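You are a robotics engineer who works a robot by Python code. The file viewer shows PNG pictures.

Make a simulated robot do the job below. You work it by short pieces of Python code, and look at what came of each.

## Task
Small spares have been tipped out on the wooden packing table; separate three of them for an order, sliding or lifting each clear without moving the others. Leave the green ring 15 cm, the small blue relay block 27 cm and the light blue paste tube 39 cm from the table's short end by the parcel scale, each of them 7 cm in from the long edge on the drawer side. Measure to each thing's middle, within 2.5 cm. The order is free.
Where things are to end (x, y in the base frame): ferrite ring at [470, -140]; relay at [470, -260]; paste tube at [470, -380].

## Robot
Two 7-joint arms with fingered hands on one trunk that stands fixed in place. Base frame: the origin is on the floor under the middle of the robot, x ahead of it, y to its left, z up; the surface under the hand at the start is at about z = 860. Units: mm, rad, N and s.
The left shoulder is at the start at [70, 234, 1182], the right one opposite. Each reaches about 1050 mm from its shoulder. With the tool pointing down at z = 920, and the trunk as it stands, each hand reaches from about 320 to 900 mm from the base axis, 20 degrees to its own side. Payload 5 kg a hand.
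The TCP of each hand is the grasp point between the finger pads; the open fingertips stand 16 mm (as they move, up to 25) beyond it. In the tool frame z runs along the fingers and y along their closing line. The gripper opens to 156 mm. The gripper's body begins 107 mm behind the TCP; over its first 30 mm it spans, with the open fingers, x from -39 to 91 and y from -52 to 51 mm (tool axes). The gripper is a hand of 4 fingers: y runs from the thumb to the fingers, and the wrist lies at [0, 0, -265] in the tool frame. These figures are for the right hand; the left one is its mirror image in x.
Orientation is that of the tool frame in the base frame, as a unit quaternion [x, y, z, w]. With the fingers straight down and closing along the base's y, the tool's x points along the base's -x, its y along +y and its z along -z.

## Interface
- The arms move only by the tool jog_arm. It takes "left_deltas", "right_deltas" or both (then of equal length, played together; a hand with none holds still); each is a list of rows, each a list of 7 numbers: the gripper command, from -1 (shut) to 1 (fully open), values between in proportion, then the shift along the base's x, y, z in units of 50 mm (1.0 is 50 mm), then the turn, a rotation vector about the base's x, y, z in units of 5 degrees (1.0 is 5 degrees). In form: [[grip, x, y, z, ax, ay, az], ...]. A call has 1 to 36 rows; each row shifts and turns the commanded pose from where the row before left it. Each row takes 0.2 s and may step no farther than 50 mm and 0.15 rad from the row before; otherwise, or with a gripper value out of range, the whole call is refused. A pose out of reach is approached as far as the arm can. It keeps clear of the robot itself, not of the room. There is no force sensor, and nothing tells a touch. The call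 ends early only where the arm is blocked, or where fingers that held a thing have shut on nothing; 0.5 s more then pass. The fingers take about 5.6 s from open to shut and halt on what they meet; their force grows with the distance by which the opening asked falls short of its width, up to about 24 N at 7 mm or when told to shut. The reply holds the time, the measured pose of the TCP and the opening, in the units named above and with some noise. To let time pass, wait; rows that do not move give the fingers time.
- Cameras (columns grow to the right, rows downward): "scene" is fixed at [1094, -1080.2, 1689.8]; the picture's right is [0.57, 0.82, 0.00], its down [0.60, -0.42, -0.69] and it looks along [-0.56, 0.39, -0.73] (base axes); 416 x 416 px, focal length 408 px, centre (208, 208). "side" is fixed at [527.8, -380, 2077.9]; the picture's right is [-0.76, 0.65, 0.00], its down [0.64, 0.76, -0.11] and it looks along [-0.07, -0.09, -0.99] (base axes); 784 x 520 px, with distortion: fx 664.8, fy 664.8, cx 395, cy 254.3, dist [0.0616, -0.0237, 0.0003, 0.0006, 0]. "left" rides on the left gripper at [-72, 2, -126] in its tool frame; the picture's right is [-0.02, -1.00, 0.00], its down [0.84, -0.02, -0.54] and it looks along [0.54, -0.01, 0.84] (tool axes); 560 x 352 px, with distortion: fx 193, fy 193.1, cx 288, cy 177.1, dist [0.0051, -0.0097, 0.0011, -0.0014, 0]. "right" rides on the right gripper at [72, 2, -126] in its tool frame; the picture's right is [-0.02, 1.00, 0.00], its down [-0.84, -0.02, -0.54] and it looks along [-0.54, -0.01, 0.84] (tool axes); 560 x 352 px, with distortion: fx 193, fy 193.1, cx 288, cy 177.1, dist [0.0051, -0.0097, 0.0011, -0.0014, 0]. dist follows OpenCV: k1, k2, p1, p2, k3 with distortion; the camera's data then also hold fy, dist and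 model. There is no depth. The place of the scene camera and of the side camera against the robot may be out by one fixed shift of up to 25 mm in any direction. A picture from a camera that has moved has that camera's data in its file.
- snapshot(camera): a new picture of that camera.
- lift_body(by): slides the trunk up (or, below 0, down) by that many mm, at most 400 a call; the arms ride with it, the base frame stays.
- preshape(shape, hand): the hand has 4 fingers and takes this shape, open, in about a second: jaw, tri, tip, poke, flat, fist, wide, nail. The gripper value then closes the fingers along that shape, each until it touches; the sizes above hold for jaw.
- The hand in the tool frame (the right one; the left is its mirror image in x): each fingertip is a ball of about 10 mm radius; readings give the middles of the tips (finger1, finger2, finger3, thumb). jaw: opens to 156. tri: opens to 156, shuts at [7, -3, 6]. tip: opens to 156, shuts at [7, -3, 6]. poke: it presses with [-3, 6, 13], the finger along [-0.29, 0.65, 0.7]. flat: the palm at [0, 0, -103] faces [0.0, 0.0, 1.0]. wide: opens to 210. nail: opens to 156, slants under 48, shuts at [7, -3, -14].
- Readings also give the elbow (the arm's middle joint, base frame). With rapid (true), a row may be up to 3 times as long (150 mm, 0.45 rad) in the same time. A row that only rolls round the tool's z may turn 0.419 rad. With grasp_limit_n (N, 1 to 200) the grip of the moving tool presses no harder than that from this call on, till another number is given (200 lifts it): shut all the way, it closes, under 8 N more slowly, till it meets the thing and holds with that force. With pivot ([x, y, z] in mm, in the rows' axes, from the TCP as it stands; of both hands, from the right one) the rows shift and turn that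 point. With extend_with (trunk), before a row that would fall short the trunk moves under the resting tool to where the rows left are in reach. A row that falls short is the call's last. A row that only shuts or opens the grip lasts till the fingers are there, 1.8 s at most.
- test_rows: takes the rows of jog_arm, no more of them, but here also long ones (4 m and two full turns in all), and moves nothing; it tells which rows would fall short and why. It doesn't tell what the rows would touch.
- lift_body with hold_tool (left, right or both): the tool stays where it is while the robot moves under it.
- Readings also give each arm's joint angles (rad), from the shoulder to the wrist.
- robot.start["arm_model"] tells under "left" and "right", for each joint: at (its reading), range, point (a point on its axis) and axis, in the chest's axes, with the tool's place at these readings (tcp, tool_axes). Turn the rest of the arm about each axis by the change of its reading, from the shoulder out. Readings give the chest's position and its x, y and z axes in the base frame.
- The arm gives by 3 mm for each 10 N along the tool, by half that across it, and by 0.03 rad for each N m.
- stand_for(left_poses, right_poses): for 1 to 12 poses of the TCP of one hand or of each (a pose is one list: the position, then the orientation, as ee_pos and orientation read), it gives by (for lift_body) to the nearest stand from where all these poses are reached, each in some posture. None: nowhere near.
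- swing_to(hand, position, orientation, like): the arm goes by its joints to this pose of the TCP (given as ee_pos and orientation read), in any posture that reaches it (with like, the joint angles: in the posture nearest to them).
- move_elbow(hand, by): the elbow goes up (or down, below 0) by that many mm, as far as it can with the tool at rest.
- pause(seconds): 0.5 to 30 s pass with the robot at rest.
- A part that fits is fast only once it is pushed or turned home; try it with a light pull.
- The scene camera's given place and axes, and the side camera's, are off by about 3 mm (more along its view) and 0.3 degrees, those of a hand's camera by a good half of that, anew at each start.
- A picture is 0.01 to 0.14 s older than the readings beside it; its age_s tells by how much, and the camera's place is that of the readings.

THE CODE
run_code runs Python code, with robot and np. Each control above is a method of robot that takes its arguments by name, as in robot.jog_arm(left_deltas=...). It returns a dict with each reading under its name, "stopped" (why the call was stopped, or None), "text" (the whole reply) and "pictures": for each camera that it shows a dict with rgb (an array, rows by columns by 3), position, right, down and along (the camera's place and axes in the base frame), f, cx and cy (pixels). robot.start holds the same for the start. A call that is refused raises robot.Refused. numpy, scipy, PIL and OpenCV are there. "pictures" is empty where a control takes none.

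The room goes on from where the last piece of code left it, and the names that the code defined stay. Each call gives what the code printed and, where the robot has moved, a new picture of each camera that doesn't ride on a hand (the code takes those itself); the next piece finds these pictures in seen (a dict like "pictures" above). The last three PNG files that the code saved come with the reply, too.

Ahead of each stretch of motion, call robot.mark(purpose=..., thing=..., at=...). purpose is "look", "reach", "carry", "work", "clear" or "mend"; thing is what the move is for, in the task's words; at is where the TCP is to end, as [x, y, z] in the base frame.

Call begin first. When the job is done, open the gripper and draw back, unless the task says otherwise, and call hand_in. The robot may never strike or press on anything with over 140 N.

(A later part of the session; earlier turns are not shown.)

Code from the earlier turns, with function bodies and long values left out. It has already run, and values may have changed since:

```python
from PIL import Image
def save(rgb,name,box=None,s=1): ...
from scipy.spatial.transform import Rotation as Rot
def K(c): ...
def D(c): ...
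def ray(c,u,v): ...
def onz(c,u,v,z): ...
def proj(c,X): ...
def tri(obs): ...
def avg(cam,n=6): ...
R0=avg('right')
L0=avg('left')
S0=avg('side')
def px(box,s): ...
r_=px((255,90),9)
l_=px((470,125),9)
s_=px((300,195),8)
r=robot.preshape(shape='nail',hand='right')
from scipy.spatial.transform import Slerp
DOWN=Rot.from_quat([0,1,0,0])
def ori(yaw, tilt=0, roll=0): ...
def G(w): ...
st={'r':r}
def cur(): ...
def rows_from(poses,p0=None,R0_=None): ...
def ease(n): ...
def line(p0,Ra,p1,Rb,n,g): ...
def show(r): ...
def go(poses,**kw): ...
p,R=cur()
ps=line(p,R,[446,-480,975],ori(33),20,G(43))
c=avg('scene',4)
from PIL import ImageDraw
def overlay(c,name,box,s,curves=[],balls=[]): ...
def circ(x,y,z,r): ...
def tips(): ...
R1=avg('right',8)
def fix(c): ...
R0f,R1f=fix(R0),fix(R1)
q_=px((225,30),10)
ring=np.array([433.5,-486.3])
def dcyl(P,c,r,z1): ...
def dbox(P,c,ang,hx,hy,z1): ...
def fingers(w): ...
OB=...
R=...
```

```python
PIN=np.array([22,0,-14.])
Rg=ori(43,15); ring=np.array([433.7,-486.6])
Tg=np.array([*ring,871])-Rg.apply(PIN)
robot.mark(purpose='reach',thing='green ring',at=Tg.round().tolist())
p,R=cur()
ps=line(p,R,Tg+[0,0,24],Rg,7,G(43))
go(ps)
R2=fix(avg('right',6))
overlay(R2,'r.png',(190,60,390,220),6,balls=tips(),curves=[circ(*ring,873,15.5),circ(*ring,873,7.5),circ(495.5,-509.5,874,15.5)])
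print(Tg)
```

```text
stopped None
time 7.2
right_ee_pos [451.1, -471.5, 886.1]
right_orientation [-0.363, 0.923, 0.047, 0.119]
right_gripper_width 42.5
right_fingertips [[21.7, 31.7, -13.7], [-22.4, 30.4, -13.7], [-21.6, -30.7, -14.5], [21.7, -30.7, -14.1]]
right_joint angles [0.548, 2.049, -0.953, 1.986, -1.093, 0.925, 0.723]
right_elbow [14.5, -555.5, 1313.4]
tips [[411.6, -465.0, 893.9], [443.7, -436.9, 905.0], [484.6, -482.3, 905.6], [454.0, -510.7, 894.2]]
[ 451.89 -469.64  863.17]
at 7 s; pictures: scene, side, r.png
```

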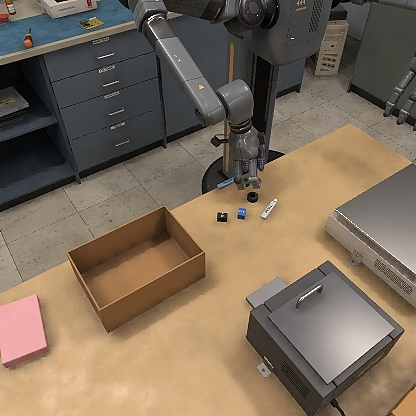

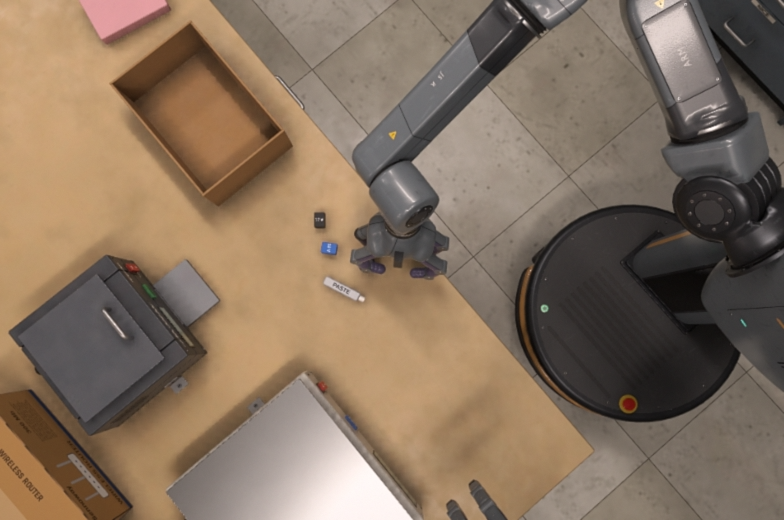

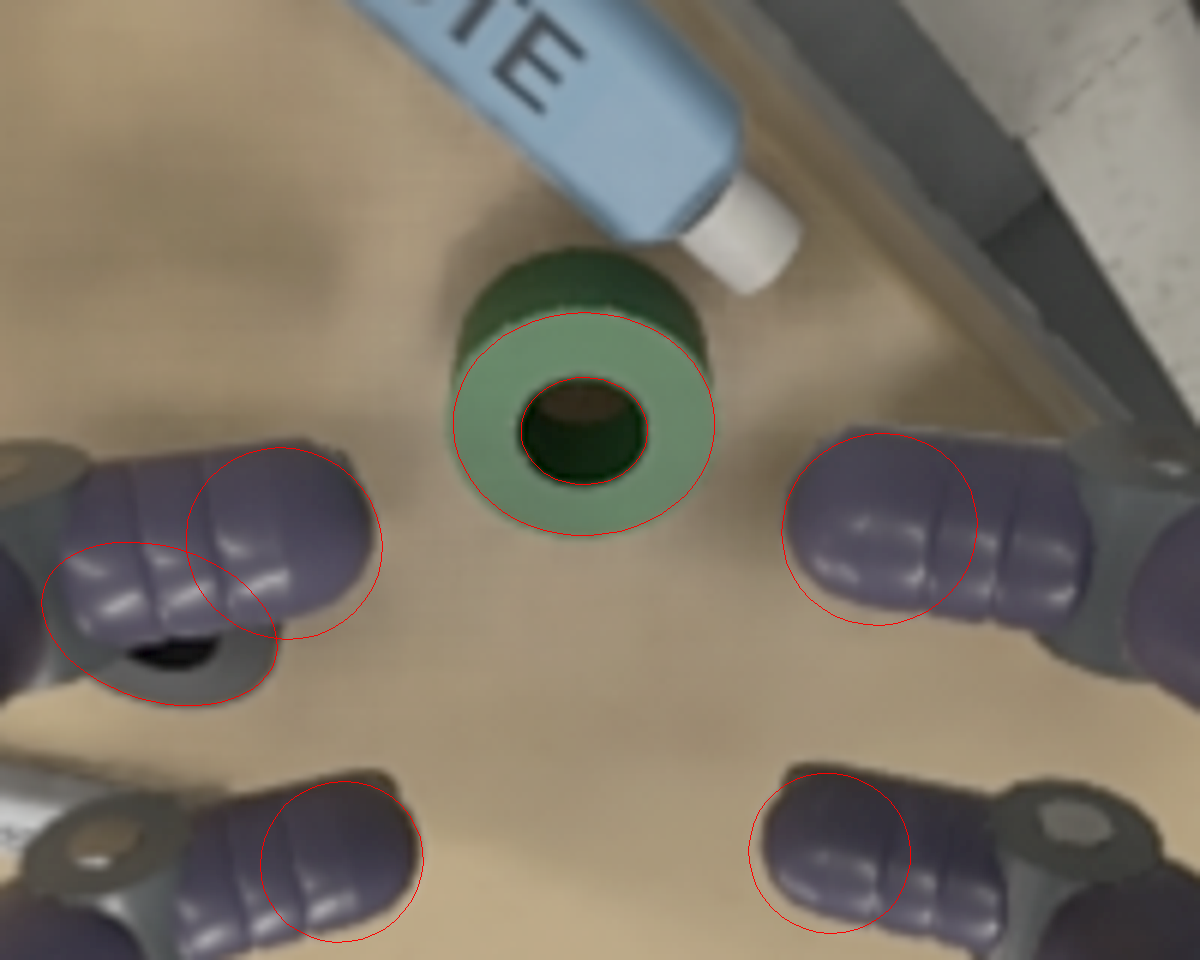

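```python
def camR(c): return Rot.from_matrix(np.stack([c['right'],c['down'],c['along']],1))
hist=[(R0f,[392.5,-592.3,1121.5],[0,1,0,0]),(R1f,[445.6,-480.5,978.1],[-0.285,0.959,0,0]),(R2,[451.1,-471.5,886.1],[-0.363,0.923,0.047,0.119])]
for c,p,q in hist:
    Q=Rot.from_quat(q); print(Q.inv().apply(c['position']-p),np.degrees((Q.inv()*camR(c)).as_rotvec()))
print([robot.snapshot(camera='right')['pictures']['right']['position'] for i in range(3)])
w_=px((190,60),6)
for uv in [(279,533),(879,520)]:
    print(onz(R2,*w_(*uv),894))
print(onz(R2,*w_(582,431),873), tri([(R1f,*q_(635,824)),(R2,*w_(582,433)),(L0,*l_(216,685))]))
overlay(R2,'r.png',(220,20,350,160),7,curves=[circ(*ring,873,15.5),circ(*ring,860,15.5),circ(*ring,860,7.5)])
```

```text
[  72.06    1.7  -127.  ] [-25.63 -26.23  88.67]
[  71.86    2.38 -125.7 ] [-25.66 -26.23  88.67]
[  73.38    2.63 -125.96] [-25.68 -26.25  88.58]
[array([ 375.1, -541. ,  989.3]), array([ 375.1, -541. ,  989.3]), array([ 375.1, -541. ,  989.3])]
[ 453.35 -512.02  894.  ]
[ 410.6  -466.06  894.  ]
[ 433.65 -487.01  873.  ] (array([ 433.31, -486.6 ,  873.67]), [array([ 0.4, -0.5]), array([0.8, 0.3]), array([ 0.5, -0.3])])
at 7 s; pictures: r.png
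```

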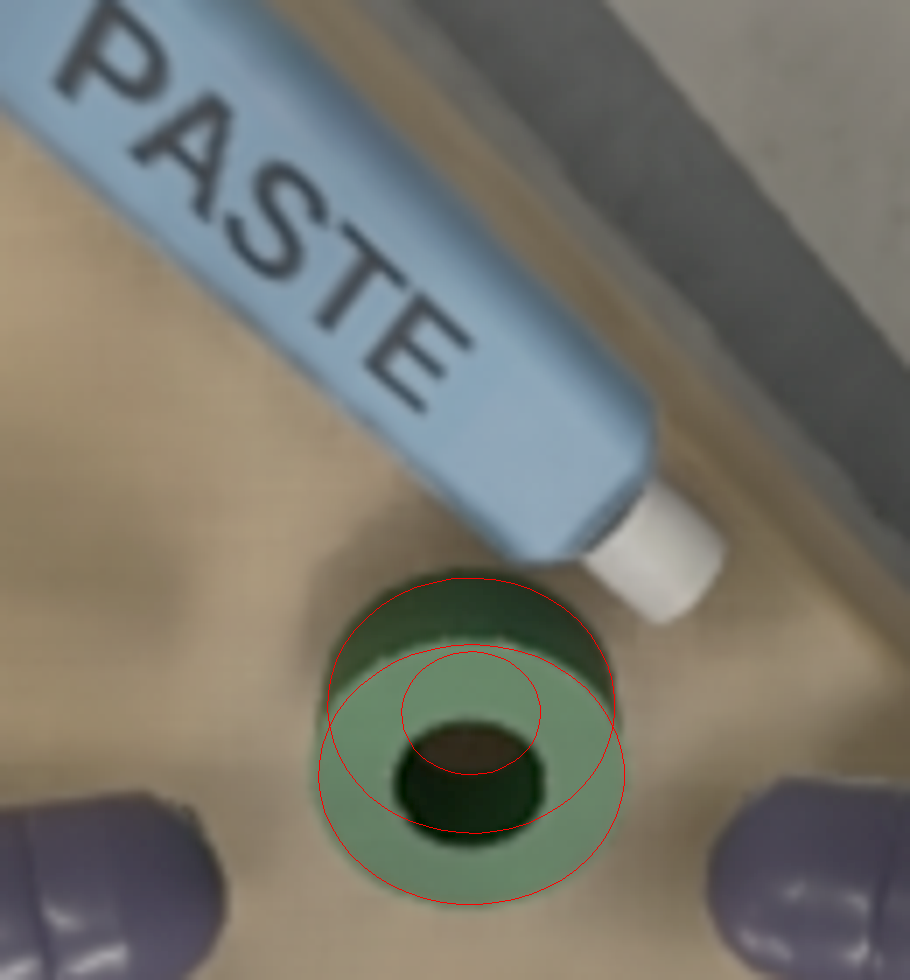

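```python
p,R=cur()
T1=p+[1.5,1.9,-23]
ps=[(G(43),p+[1.2,1.5,-8],R),(G(43),p+[1.5,1.9,-16],R),(G(43),p+[1.5,1.9,-21],R),(G(43),T1,R),(-1,T1,R)]
go(ps,grasp_limit_n=8)
R3=fix(avg('right',4))
overlay(R3,'r.png',(190,60,390,220),6,balls=tips(),curves=[circ(*ring,873,15.5),circ(*ring,873,7.5),circ(495.5,-509.5,874,15.5)])
```

```text
stopped None
time 10.2
right_ee_pos [454.0, -469.8, 862.0]
right_orientation [-0.362, 0.923, 0.046, 0.119]
right_gripper_width 15.5
right_fingertips [[22.0, 24.1, -13.7], [-22.2, 8.3, -15.4], [-22.1, -8.0, -15.1], [21.9, -22.5, -14.5]]
right_joint angles [0.517, 2.012, -0.96, 1.974, -1.127, 0.888, 0.74]
right_elbow [25.6, -564.9, 1301.5]
tips [[419.5, -468.9, 869.7], [461.2, -451.7, 882.5], [472.3, -463.7, 882.2], [451.1, -503.2, 870.5]]
at 10 s; pictures: scene, side, r.png
```

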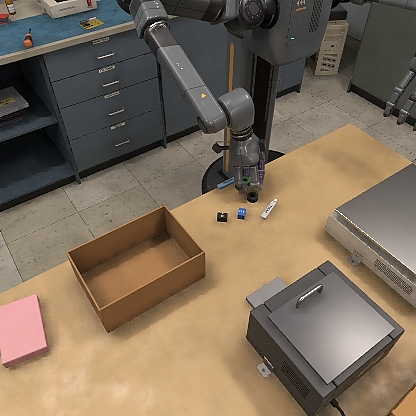

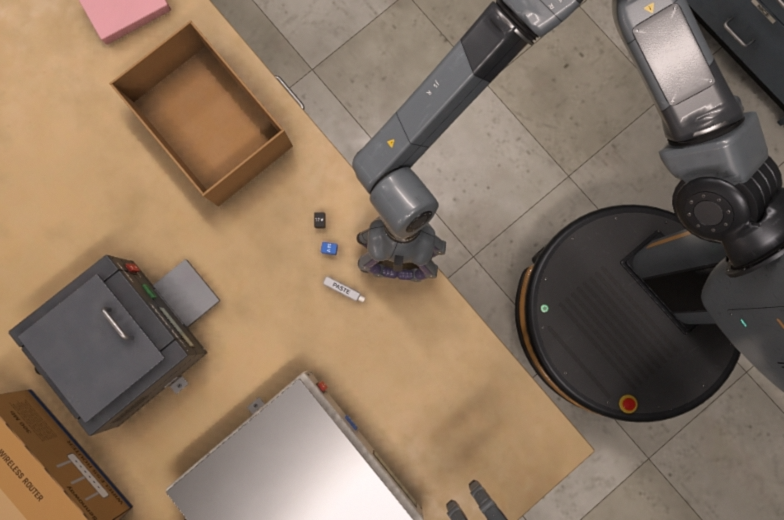

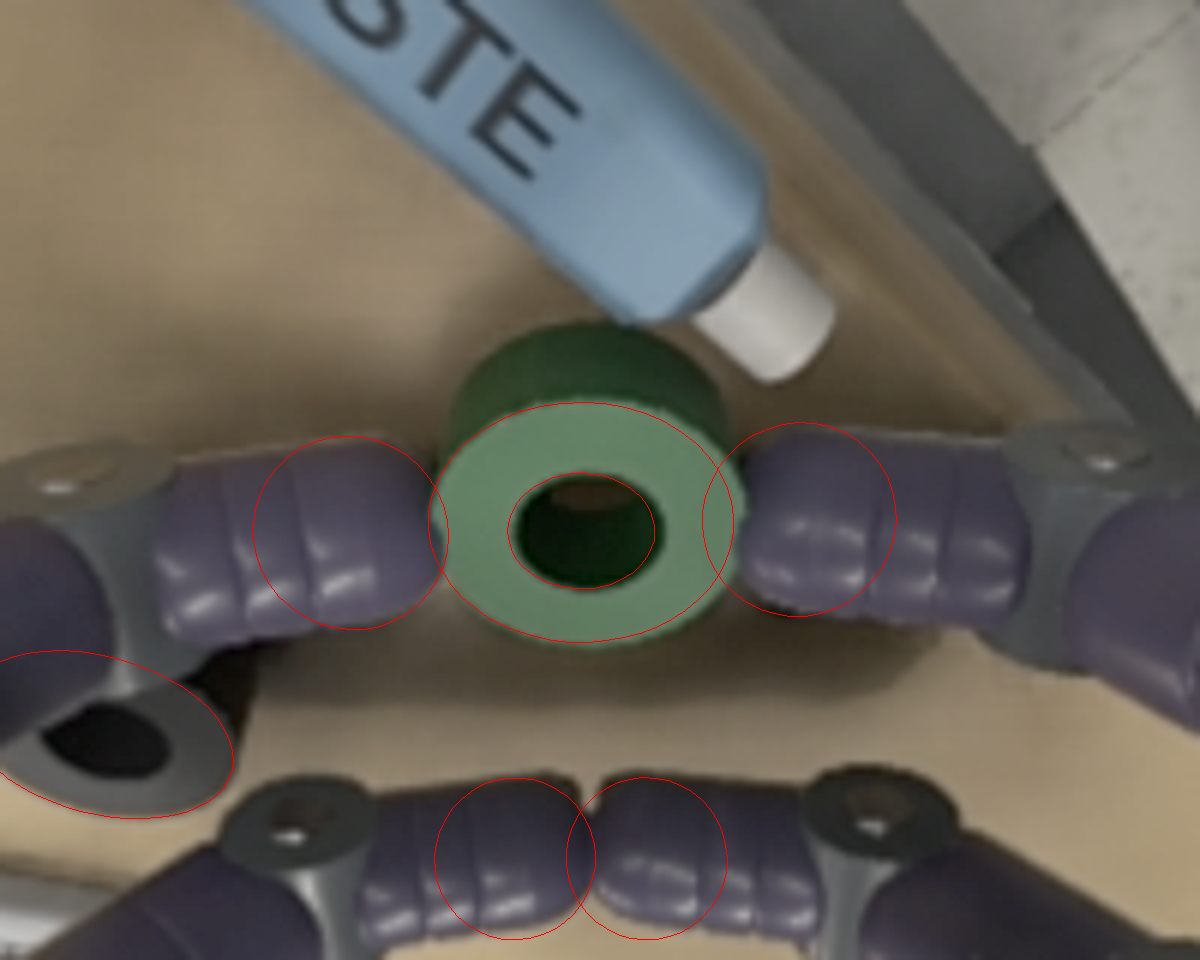

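```python
Tp=np.array([470,-140,871])-Rg.apply(PIN)
robot.mark(purpose='carry',thing='green ring',at=Tp.round().tolist())
p,R=cur(); zg=p[2]; camz_g=R3['position'][2]
go([(-1,p+[0.7*i,0.5*i,8*i],R) for i in (0.6,1.6,2.6,3.6)])
R4=fix(avg('right',4))
overlay(R4,'r.png',(190,60,390,220),6,balls=tips(),curves=[circ(495.5,-509.5,874,15.5)])
p,R=cur()
print(robot.test_rows(right_deltas=rows_from([(-1,Tp+[0,0,30],R),(-1,Tp,R)]))['text'])
```

```text
stopped None
time 11.5
right_ee_pos [456.6, -467.8, 891.4]
right_orientation [-0.362, 0.923, 0.045, 0.12]
right_gripper_width 14.1
right_fingertips [[22.0, 24.1, -13.7], [-22.6, 7.6, -14.0], [-21.4, -8.0, -14.5], [21.9, -22.5, -14.5]]
right_joint angles [0.538, 2.042, -0.923, 1.984, -1.098, 0.935, 0.744]
right_elbow [15.8, -559.4, 1308.1]
tips [[422.0, -466.9, 899.0], [464.8, -449.7, 910.7], [474.5, -462.1, 910.9], [453.6, -501.2, 899.9]]
every row is in reach
right fingertips at the last pose, as now bent (base frame): [[453.0, -121.0, 871.0], [495.0, -104.0, 882.0], [506.0, -115.0, 882.0], [485.0, -155.0, 871.0]]
at 11 s; pictures: scene, side, r.png
```

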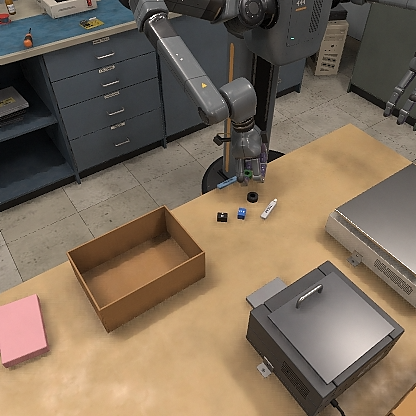

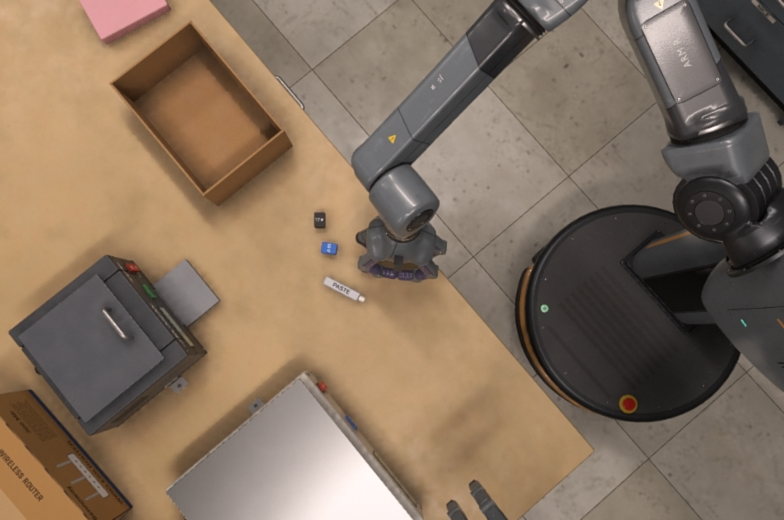

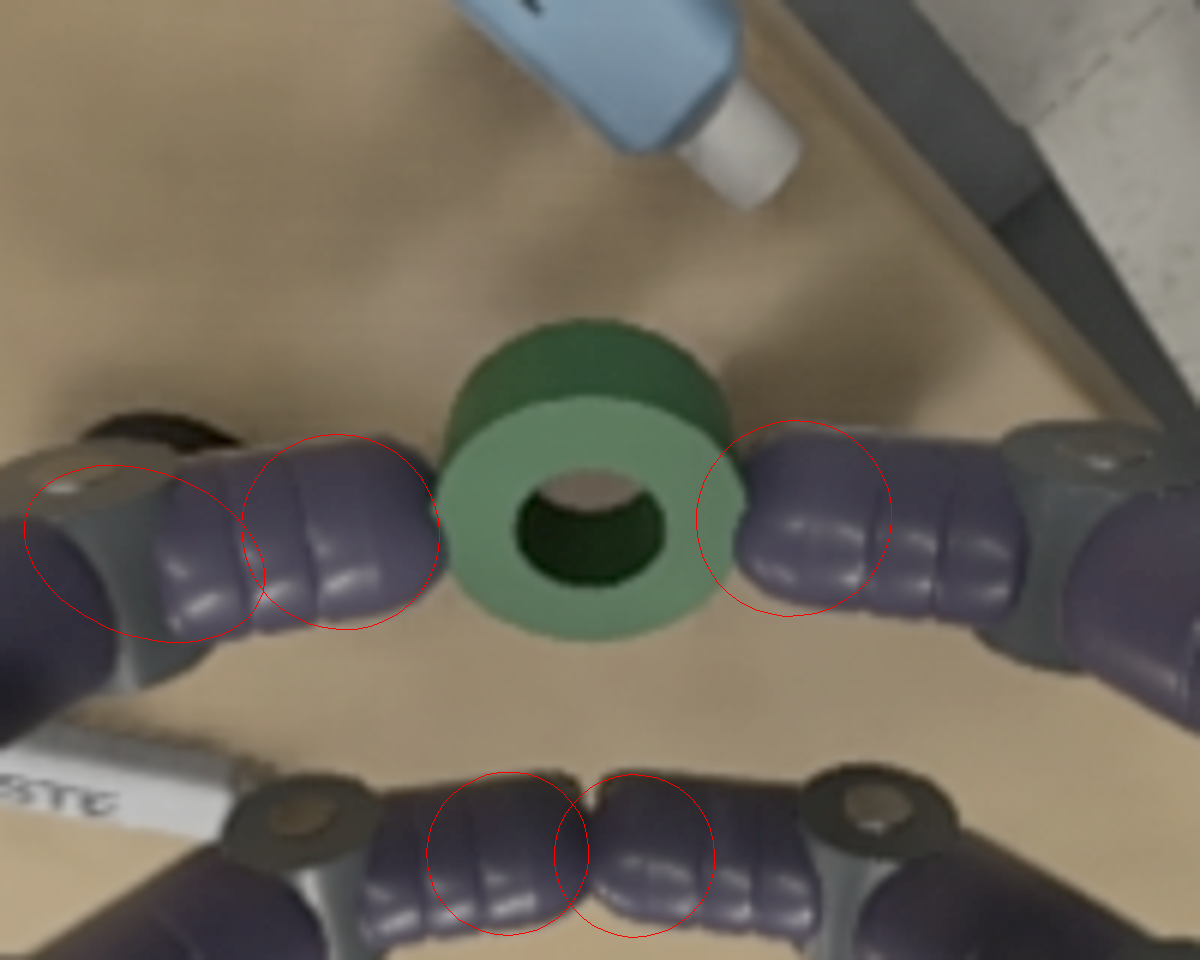

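```python
from scipy.interpolate import CubicSpline
def arc(p0,Ra,p1,Rb,n,g,h=0):
    out=line(p0,Ra,p1,Rb,n,g)
    return [(gg,q+[0,0,h*np.sin(np.pi*(i+1)/n)**0.8 if i<n-1 else 0],Q) for i,(gg,q,Q) in enumerate(out)]
p,R=cur()
Tp=np.array([Tp[0],Tp[1],p[2]-28.5])
ps=arc(p,R,Tp+[0,0,16],R,14,-1,12)+[(-1,Tp+[0,0,z],R) for z in (8,3,0)]
go(ps)
R5=fix(avg('right',4)); print(R5['position'][2]-camz_g)
overlay(R5,'r.png',(190,60,390,220),6,balls=tips(),curves=[circ(470,-140,873.5,15.7)])
```

```text
stopped None
time 15.3
right_ee_pos [487.4, -122.1, 863.1]
right_orientation [-0.363, 0.922, 0.048, 0.124]
right_gripper_width 13.9
right_fingertips [[22.0, 24.1, -13.7], [-22.6, 7.6, -14.0], [-21.8, -8.1, -14.8], [22.2, -21.7, -13.7]]
right_joint angles [0.616, 0.99, -0.695, 2.166, -2.002, 1.571, 1.723]
right_elbow [209.1, -517.0, 1024.8]
tips [[452.8, -121.4, 870.5], [495.5, -104.2, 882.6], [505.4, -116.3, 883.1], [483.9, -155.0, 870.5]]
0.8011900000000196
at 15 s; pictures: scene, side, r.png
```

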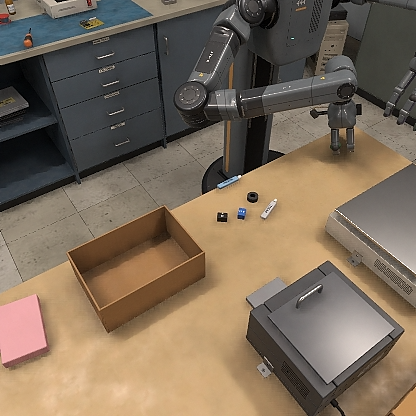

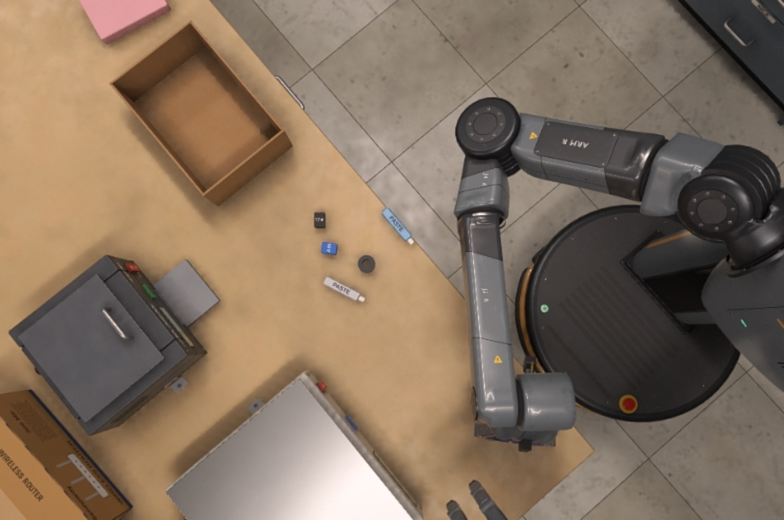

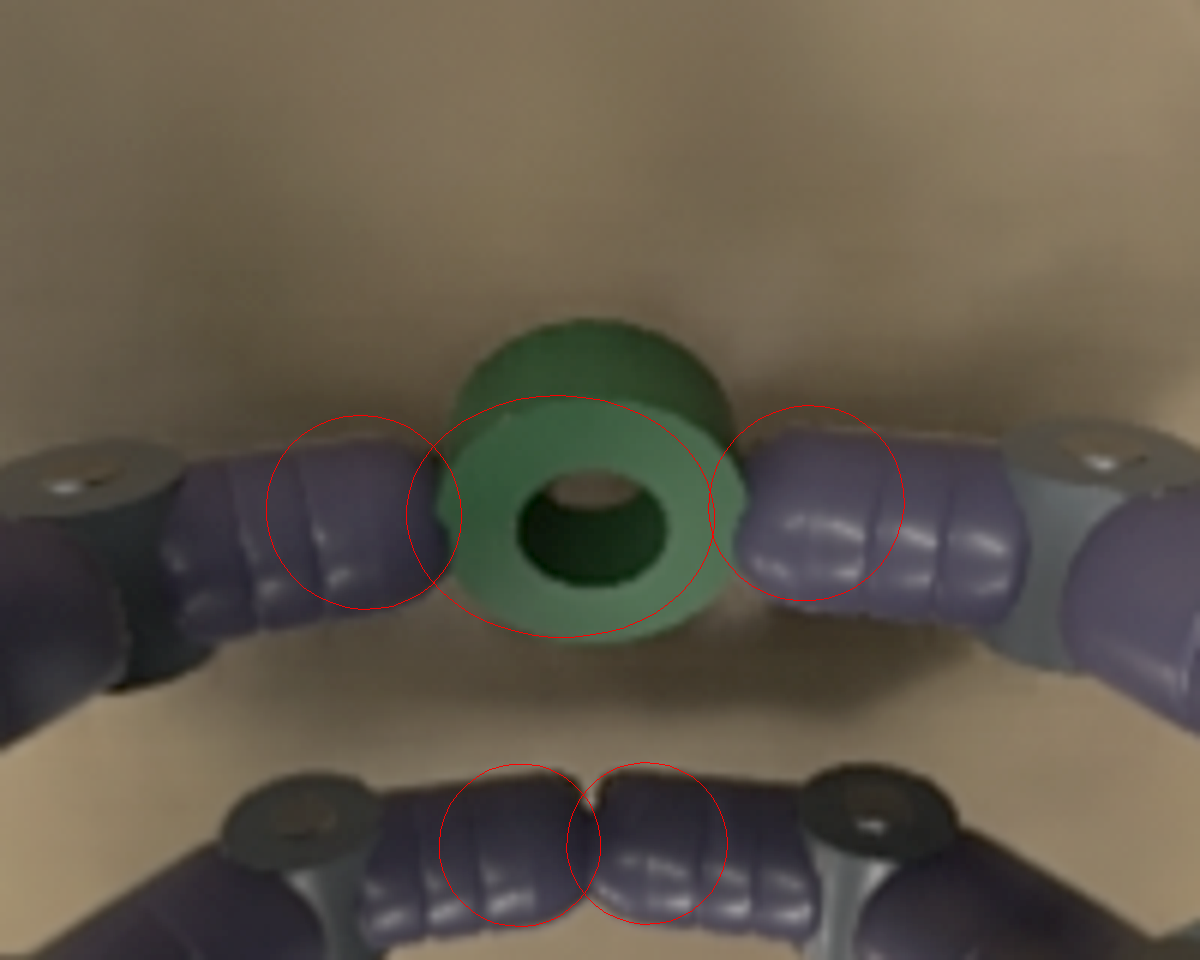

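```python
cs=np.array([onz(R0f,*r_(*p),876) for p in [(398,616),(449,668),(369,738),(319,684)]]); print(cs,cs.mean(0))
off=np.array([433.6-428.48,-486.7+483.56,0])
cS=np.array([onz(S0,*s_(*p),876) for p in [(177,372),(303,388),(293,480),(165,463)]])+off; print(cS,cS.mean(0))
print(np.array([onz(S0,*s_(*p),876) for p in [(113,138),(203,138),(205,265),(113,265)]])+off)
print(np.array([onz(S0,*s_(*p),871) for p in [(214,651),(186,708),(452,849),(482,790)]])+off)
OB['blackrelay']=lambda P:dbox(P,[510,-624.5],51,14.8,10.5,877)
OB['grey']=lambda P:dbox(P,[557.5,-498.5],22,8,41,871.5)
rel=np.array([530.2,-574.5])
for a in (42,-48):
  for tl in (0,10,15,20,25,30):
    R=ori(a,tl); T=np.array([*rel,871.5])-R.apply(PIN)
    P=np.vstack([T+R.apply(fingers(w)) for w in ((41,30,20,10,0) if a>0 else (31,20,10,0))])
    print(a,tl,{k:round(float(f(P).min())-10,1) for k,f in OB.items() if k in('blackring','grey','blackrelay')})
```

```text
[[ 513.4  -572.    876.  ]
 [ 527.97 -559.44  876.  ]
 [ 547.52 -579.1   876.  ]
 [ 531.66 -591.34  876.  ]] [ 530.14 -575.47  876.  ]
[[ 531.89 -591.34  876.  ]
 [ 512.35 -569.98  876.  ]
 [ 527.55 -555.23  876.  ]
 [ 547.25 -577.01  876.  ]] [ 529.76 -573.39  876.  ]
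[[ 508.65 -642.42  876.  ]
 [ 492.94 -629.14  876.  ]
 [ 511.32 -606.21  876.  ]
 [ 527.33 -619.76  876.  ]]
[[ 566.21 -537.43  871.  ]
 [ 579.32 -531.53  871.  ]
 [ 553.74 -467.95  871.  ]
 [ 539.99 -473.8   871.  ]]
42 0 {'blackring': 8.9, 'grey': -2.1, 'blackrelay': 22.2}
42 10 {'blackring': 10.0, 'grey': 1.4, 'blackrelay': 20.8}
42 15 {'blackring': 10.5, 'grey': 4.7, 'blackrelay': 19.7}
42 20 {'blackring': 11.0, 'grey': 8.3, 'blackrelay': 18.4}
42 25 {'blackring': 11.5, 'grey': 12.0, 'blackrelay': 16.9}
42 30 {'blackring': 11.9, 'grey': 15.8, 'blackrelay': 15.1}
-48 0 {'blackring': 45.5, 'grey': 6.9, 'blackrelay': 1.4}
-48 10 {'blackring': 44.2, 'grey': 6.5, 'blackrelay': 2.6}
-48 15 {'blackring': 43.2, 'grey': 6.4, 'blackrelay': 3.1}
-48 20 {'blackring': 42.0, 'grey': 6.2, 'blackrelay': 3.5}
-48 25 {'blackring': 40.5, 'grey': 6.1, 'blackrelay': 3.9}
-48 30 {'blackring': 38.9, 'grey': 5.9, 'blackrelay': 4.2}
at 15 s; pictures: none, as the robot has not moved
```

```python
p,R=cur()
robot.mark(purpose='clear',thing='green ring',at=(p+[0,0,32]).round().tolist())
g=G(42)
go([(g,p,R),(g,p+[0,0,6],R),(g,p+[0,0,18],R),(g,p+[0,-1,32],R)])
R6=fix(avg('right',3))
overlay(R6,'r0.png',(190,60,390,220),4,balls=tips(),curves=[circ(470,-140,873.5,15.7)])
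Rr=ori(42,20); Tr=np.array([*rel,871.3])-Rr.apply(PIN)
robot.mark(purpose='reach',thing='small blue relay block',at=Tr.round().tolist())
p,R=cur()
go(arc(p,R,Tr+[0,0,30],Rr,15,g,25))
R7=fix(avg('right',6))
def rect(c,ang,hx,hy,z): return Rot.from_euler('z',ang,degrees=True).apply([[hx,hy,0],[-hx,hy,0],[-hx,-hy,0],[hx,-hy,0],[hx,hy,0]])+[*c,z]
overlay(R7,'r.png',(190,60,390,220),6,balls=tips(),curves=[rect(rel,132,14.3,10.3,876),rect(rel,132,14.3,10.3,860),rect([557.5,-498.5],22,8,41,871)])
print(Tr)
```

```text
stopped None
time 17.8
right_ee_pos [488.3, -121.1, 894.8]
right_orientation [-0.362, 0.923, 0.049, 0.124]
right_gripper_width 48.6
right_fingertips [[21.8, 36.0, -10.7], [-21.7, 30.6, -13.5], [-22.0, -30.0, -13.4], [22.1, -31.4, -14.1]]
right_joint angles [0.663, 0.981, -0.665, 2.176, -1.953, 1.63, 1.735]
right_elbow [220.0, -514.7, 1034.5]
tips [[446.3, -110.9, 899.4], [480.2, -86.9, 913.6], [521.7, -131.1, 913.5], [491.3, -161.2, 902.5]]
stopped None
time 21.4
right_ee_pos [548.3, -558.9, 896.4]
right_orientation [-0.355, 0.919, 0.061, 0.158]
right_gripper_width 42.0
right_fingertips [[22.9, 30.9, -13.9], [-21.7, 30.6, -13.5], [-22.0, -30.0, -13.4], [22.3, -29.5, -14.1]]
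right_joint angles [0.428, 1.785, -0.735, 1.555, -1.063, 1.084, 0.553]
right_elbow [71.0, -582.6, 1242.9]
tips [[508.1, -553.7, 901.9], [539.5, -525.5, 916.4], [580.5, -570.2, 916.4], [549.1, -598.0, 902.2]]
[ 549.12 -557.46  865.67]
at 21 s; pictures: scene, side, r0.png, r.png
```

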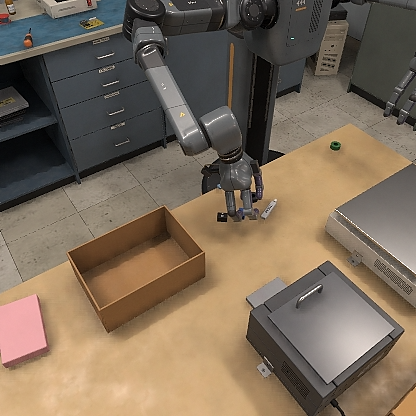

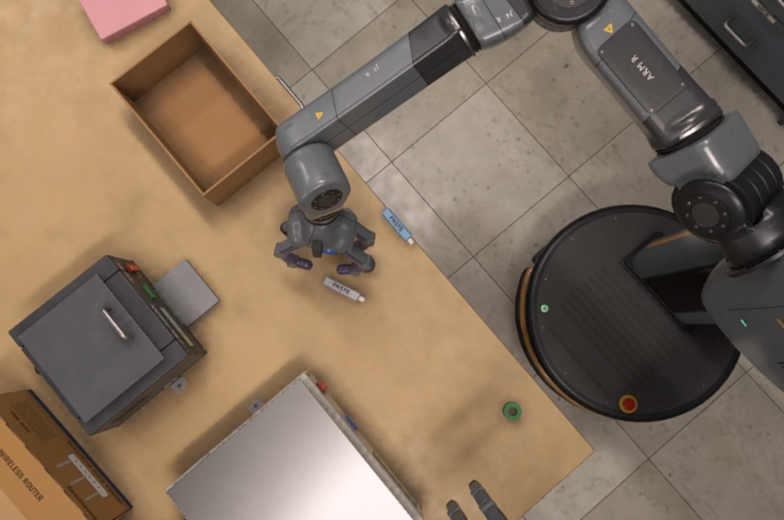

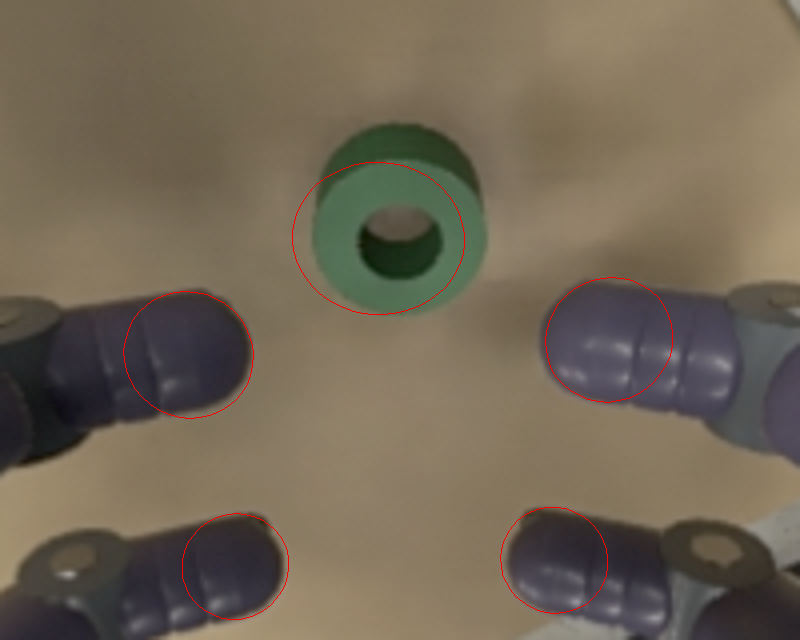

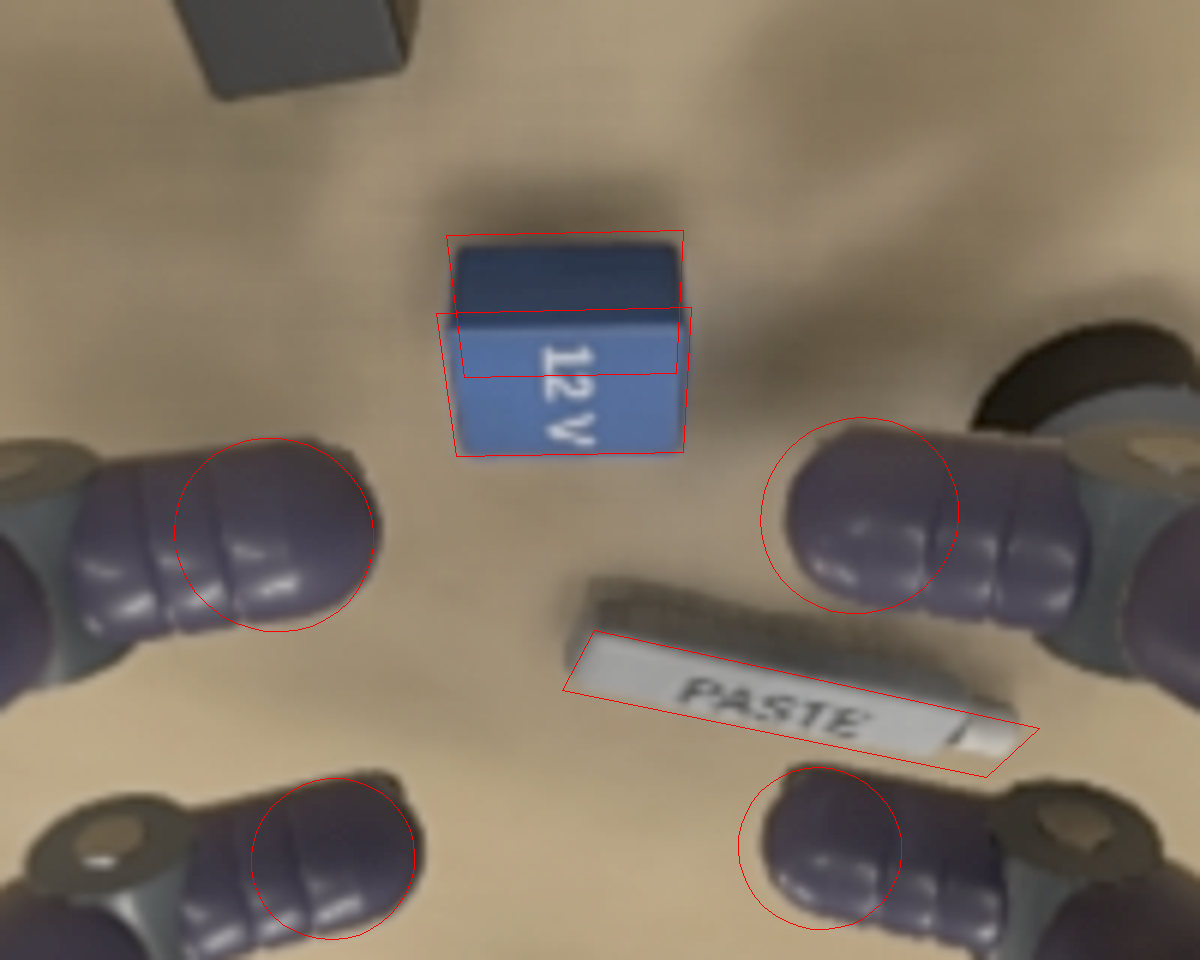

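```python
p,R=cur()
pm=R7['position']+R.apply(PIN-[72.3,2.3,-126])
rc=onz(R7,*w_(569,392),876); print(pm,onz(R7,*w_(583,528),pm[2]),rc)
d=np.array([*(rc-pm)[:2],871.3-pm[2]]); print(d)
assert np.linalg.norm(d[:2])<5 and -33<d[2]<-27
ps=[(g,p+d*[a,a,b],R) for a,b in ((.7,.33),(1,.68),(1,.9),(1,1))]+[(-1,p+d,R)]
go(ps,grasp_limit_n=8)
R8=fix(avg('right',4))
overlay(R8,'r.png',(190,60,390,220),6,balls=tips(),curves=[rect(rc[:2],132,13.5,9.5,876),rect([557.5,-498.5],22,8,41,871)])
```

```text
[ 528.23 -574.    901.34] [ 528.13 -573.93  901.34] [ 530.67 -573.84  876.  ]
[  2.44   0.16 -30.04]
stopped None
time 25.0
right_ee_pos [551.4, -559.0, 866.6]
right_orientation [-0.354, 0.92, 0.06, 0.158]
right_gripper_width 10.9
right_fingertips [[22.9, 20.5, -13.5], [-21.3, 6.7, -14.0], [-22.1, -8.6, -13.7], [21.8, -20.5, -13.2]]
right_joint angles [0.403, 1.744, -0.747, 1.536, -1.087, 1.045, 0.546]
right_elbow [77.9, -585.5, 1226.5]
tips [[518.3, -561.3, 871.7], [558.3, -543.7, 886.9], [569.2, -554.5, 886.9], [546.6, -590.9, 871.8]]
at 25 s; pictures: scene, side, r.png
```

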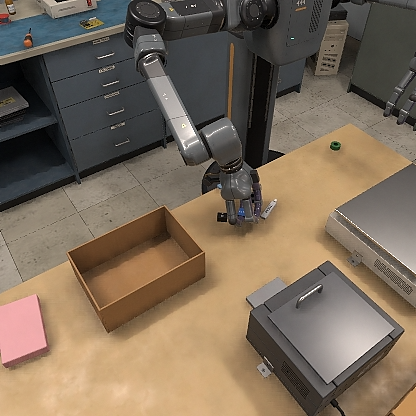

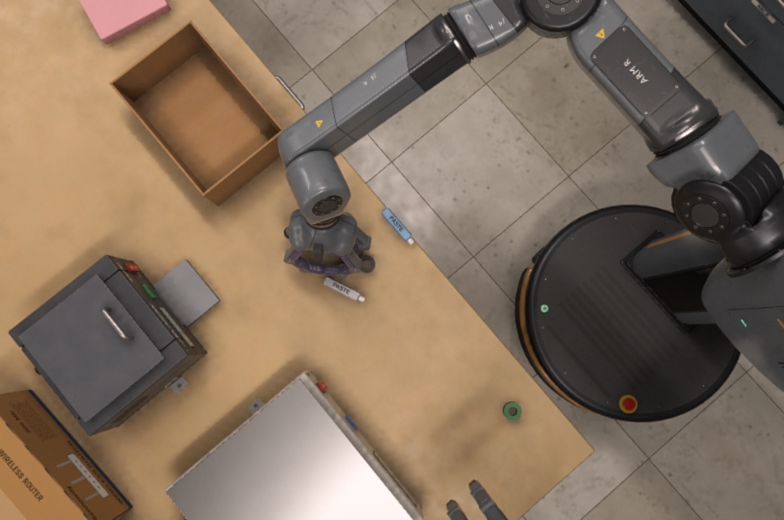

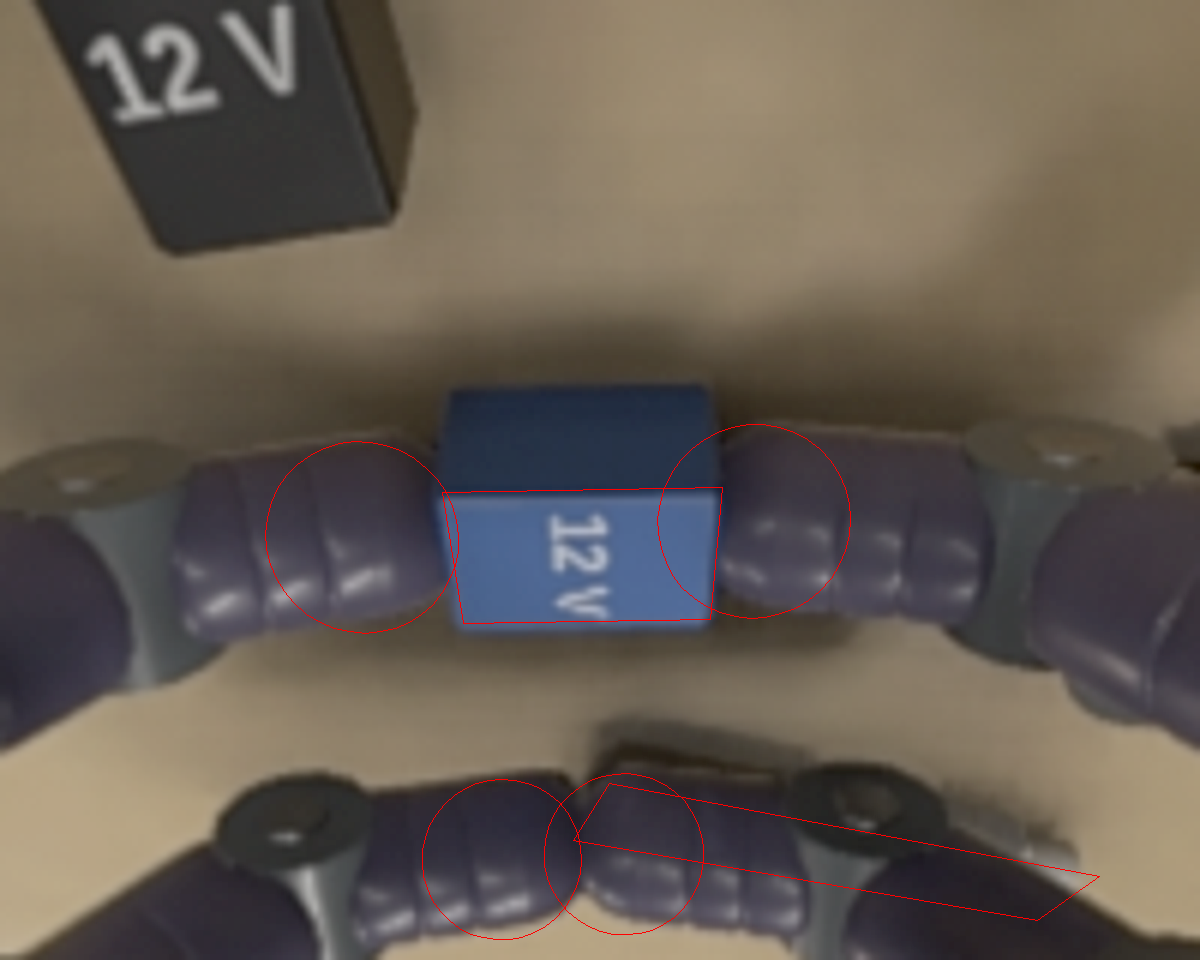

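```python
Tp=np.array([470,-260,871.3])-Rr.apply(PIN)
robot.mark(purpose='carry',thing='small blue relay block',at=Tp.round().tolist())
p,R=cur(); camz_g=R8['position'][2]
go([(-1,p+[0,0,z],R) for z in (5,13,21,29,37)])
R9=fix(avg('right',4))
overlay(R9,'r.png',(190,60,390,220),6)
p,R=cur()
print(robot.test_rows(right_deltas=rows_from([(-1,Tp+[0,0,30],R),(-1,Tp,R)]))['text'])
```

```text
stopped None
time 26.5
right_ee_pos [551.2, -559.0, 903.1]
right_orientation [-0.354, 0.92, 0.06, 0.158]
right_gripper_width 10.5
right_fingertips [[22.9, 20.5, -13.5], [-22.3, 5.8, -13.5], [-22.5, -7.7, -13.9], [21.8, -20.5, -13.2]]
right_joint angles [0.422, 1.78, -0.71, 1.546, -1.072, 1.101, 0.56]
right_elbow [70.7, -580.7, 1241.0]
tips [[518.1, -561.3, 908.2], [559.6, -543.6, 923.2], [568.6, -553.6, 923.7], [546.4, -590.9, 908.3]]
every row is in reach
right fingertips at the last pose, as now bent (base frame): [[456.0, -244.0, 870.0], [496.0, -227.0, 886.0], [506.0, -238.0, 886.0], [484.0, -275.0, 870.0]]
at 26 s; pictures: scene, side, r.png
```

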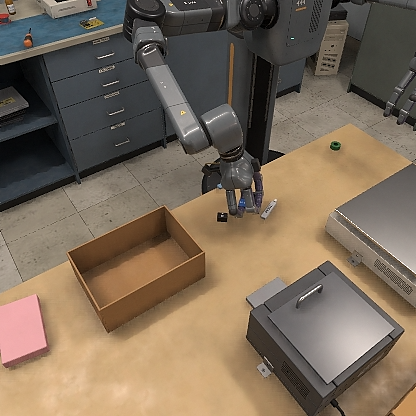

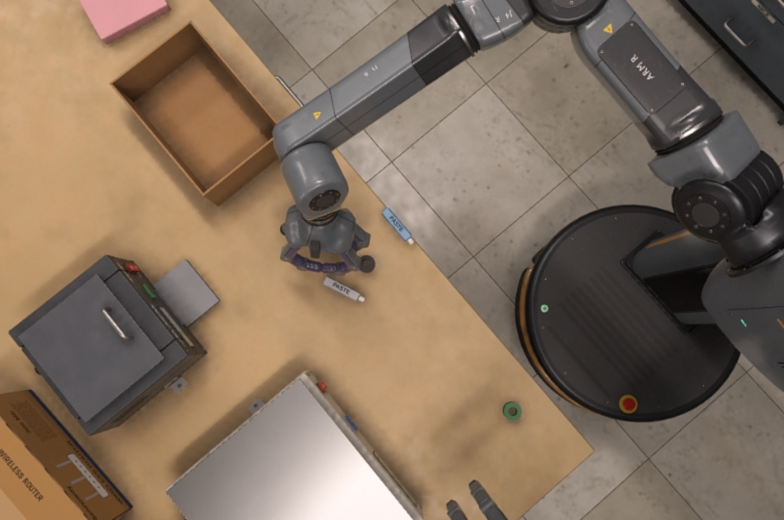

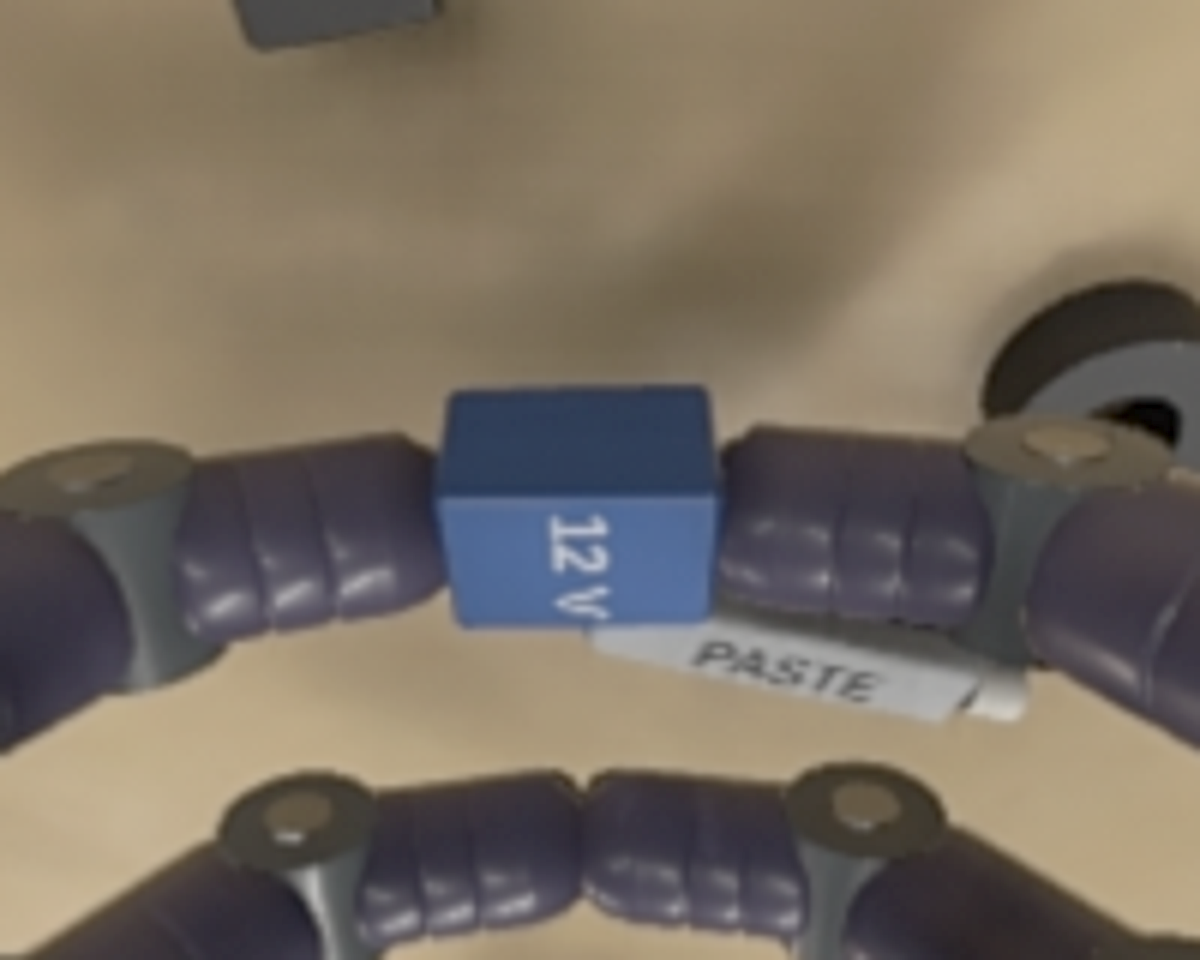

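```python
p,R=cur()
Tp=np.array([Tp[0]+1,Tp[1]-1,p[2]-37])
ps=arc(p,R,Tp+[0,0,17],R,13,-1,15)+[(-1,Tp+[0,0,z],R) for z in (8,3,0)]
go(ps)
R10=fix(avg('right',4)); print(R10['position'][2]-camz_g)
overlay(R10,'r.png',(190,60,390,220),5,curves=[rect([470,-260],132,13.5,9.5,876)])
tb=[407.7,-529.3]
cv=[rect(tb,0,7.7,35,871),rect(tb,0,7.7,35,860),np.array([[400,-580,860],[400,-470,860.]])]
overlay(R2,'t1.png',(180,0,350,130),6,curves=cv)
overlay(R4,'t2.png',(180,0,350,130),6,curves=cv)
```

```text
stopped None
time 30.3
right_ee_pos [490.5, -242.5, 865.6]
right_orientation [-0.354, 0.919, 0.064, 0.159]
right_gripper_width 10.6
right_fingertips [[22.9, 20.5, -13.5], [-22.3, 5.8, -13.5], [-22.5, -7.7, -13.9], [21.8, -21.0, -13.5]]
right_joint angles [0.314, 1.513, -0.473, 2.185, -1.669, 1.129, 1.47]
right_elbow [110.8, -583.1, 1162.2]
tips [[457.4, -244.9, 870.7], [498.8, -227.2, 885.9], [508.0, -237.2, 886.2], [486.0, -274.9, 870.8]]
-0.8865700000001198
at 30 s; pictures: scene, side, r.png, t1.png, t2.png
```

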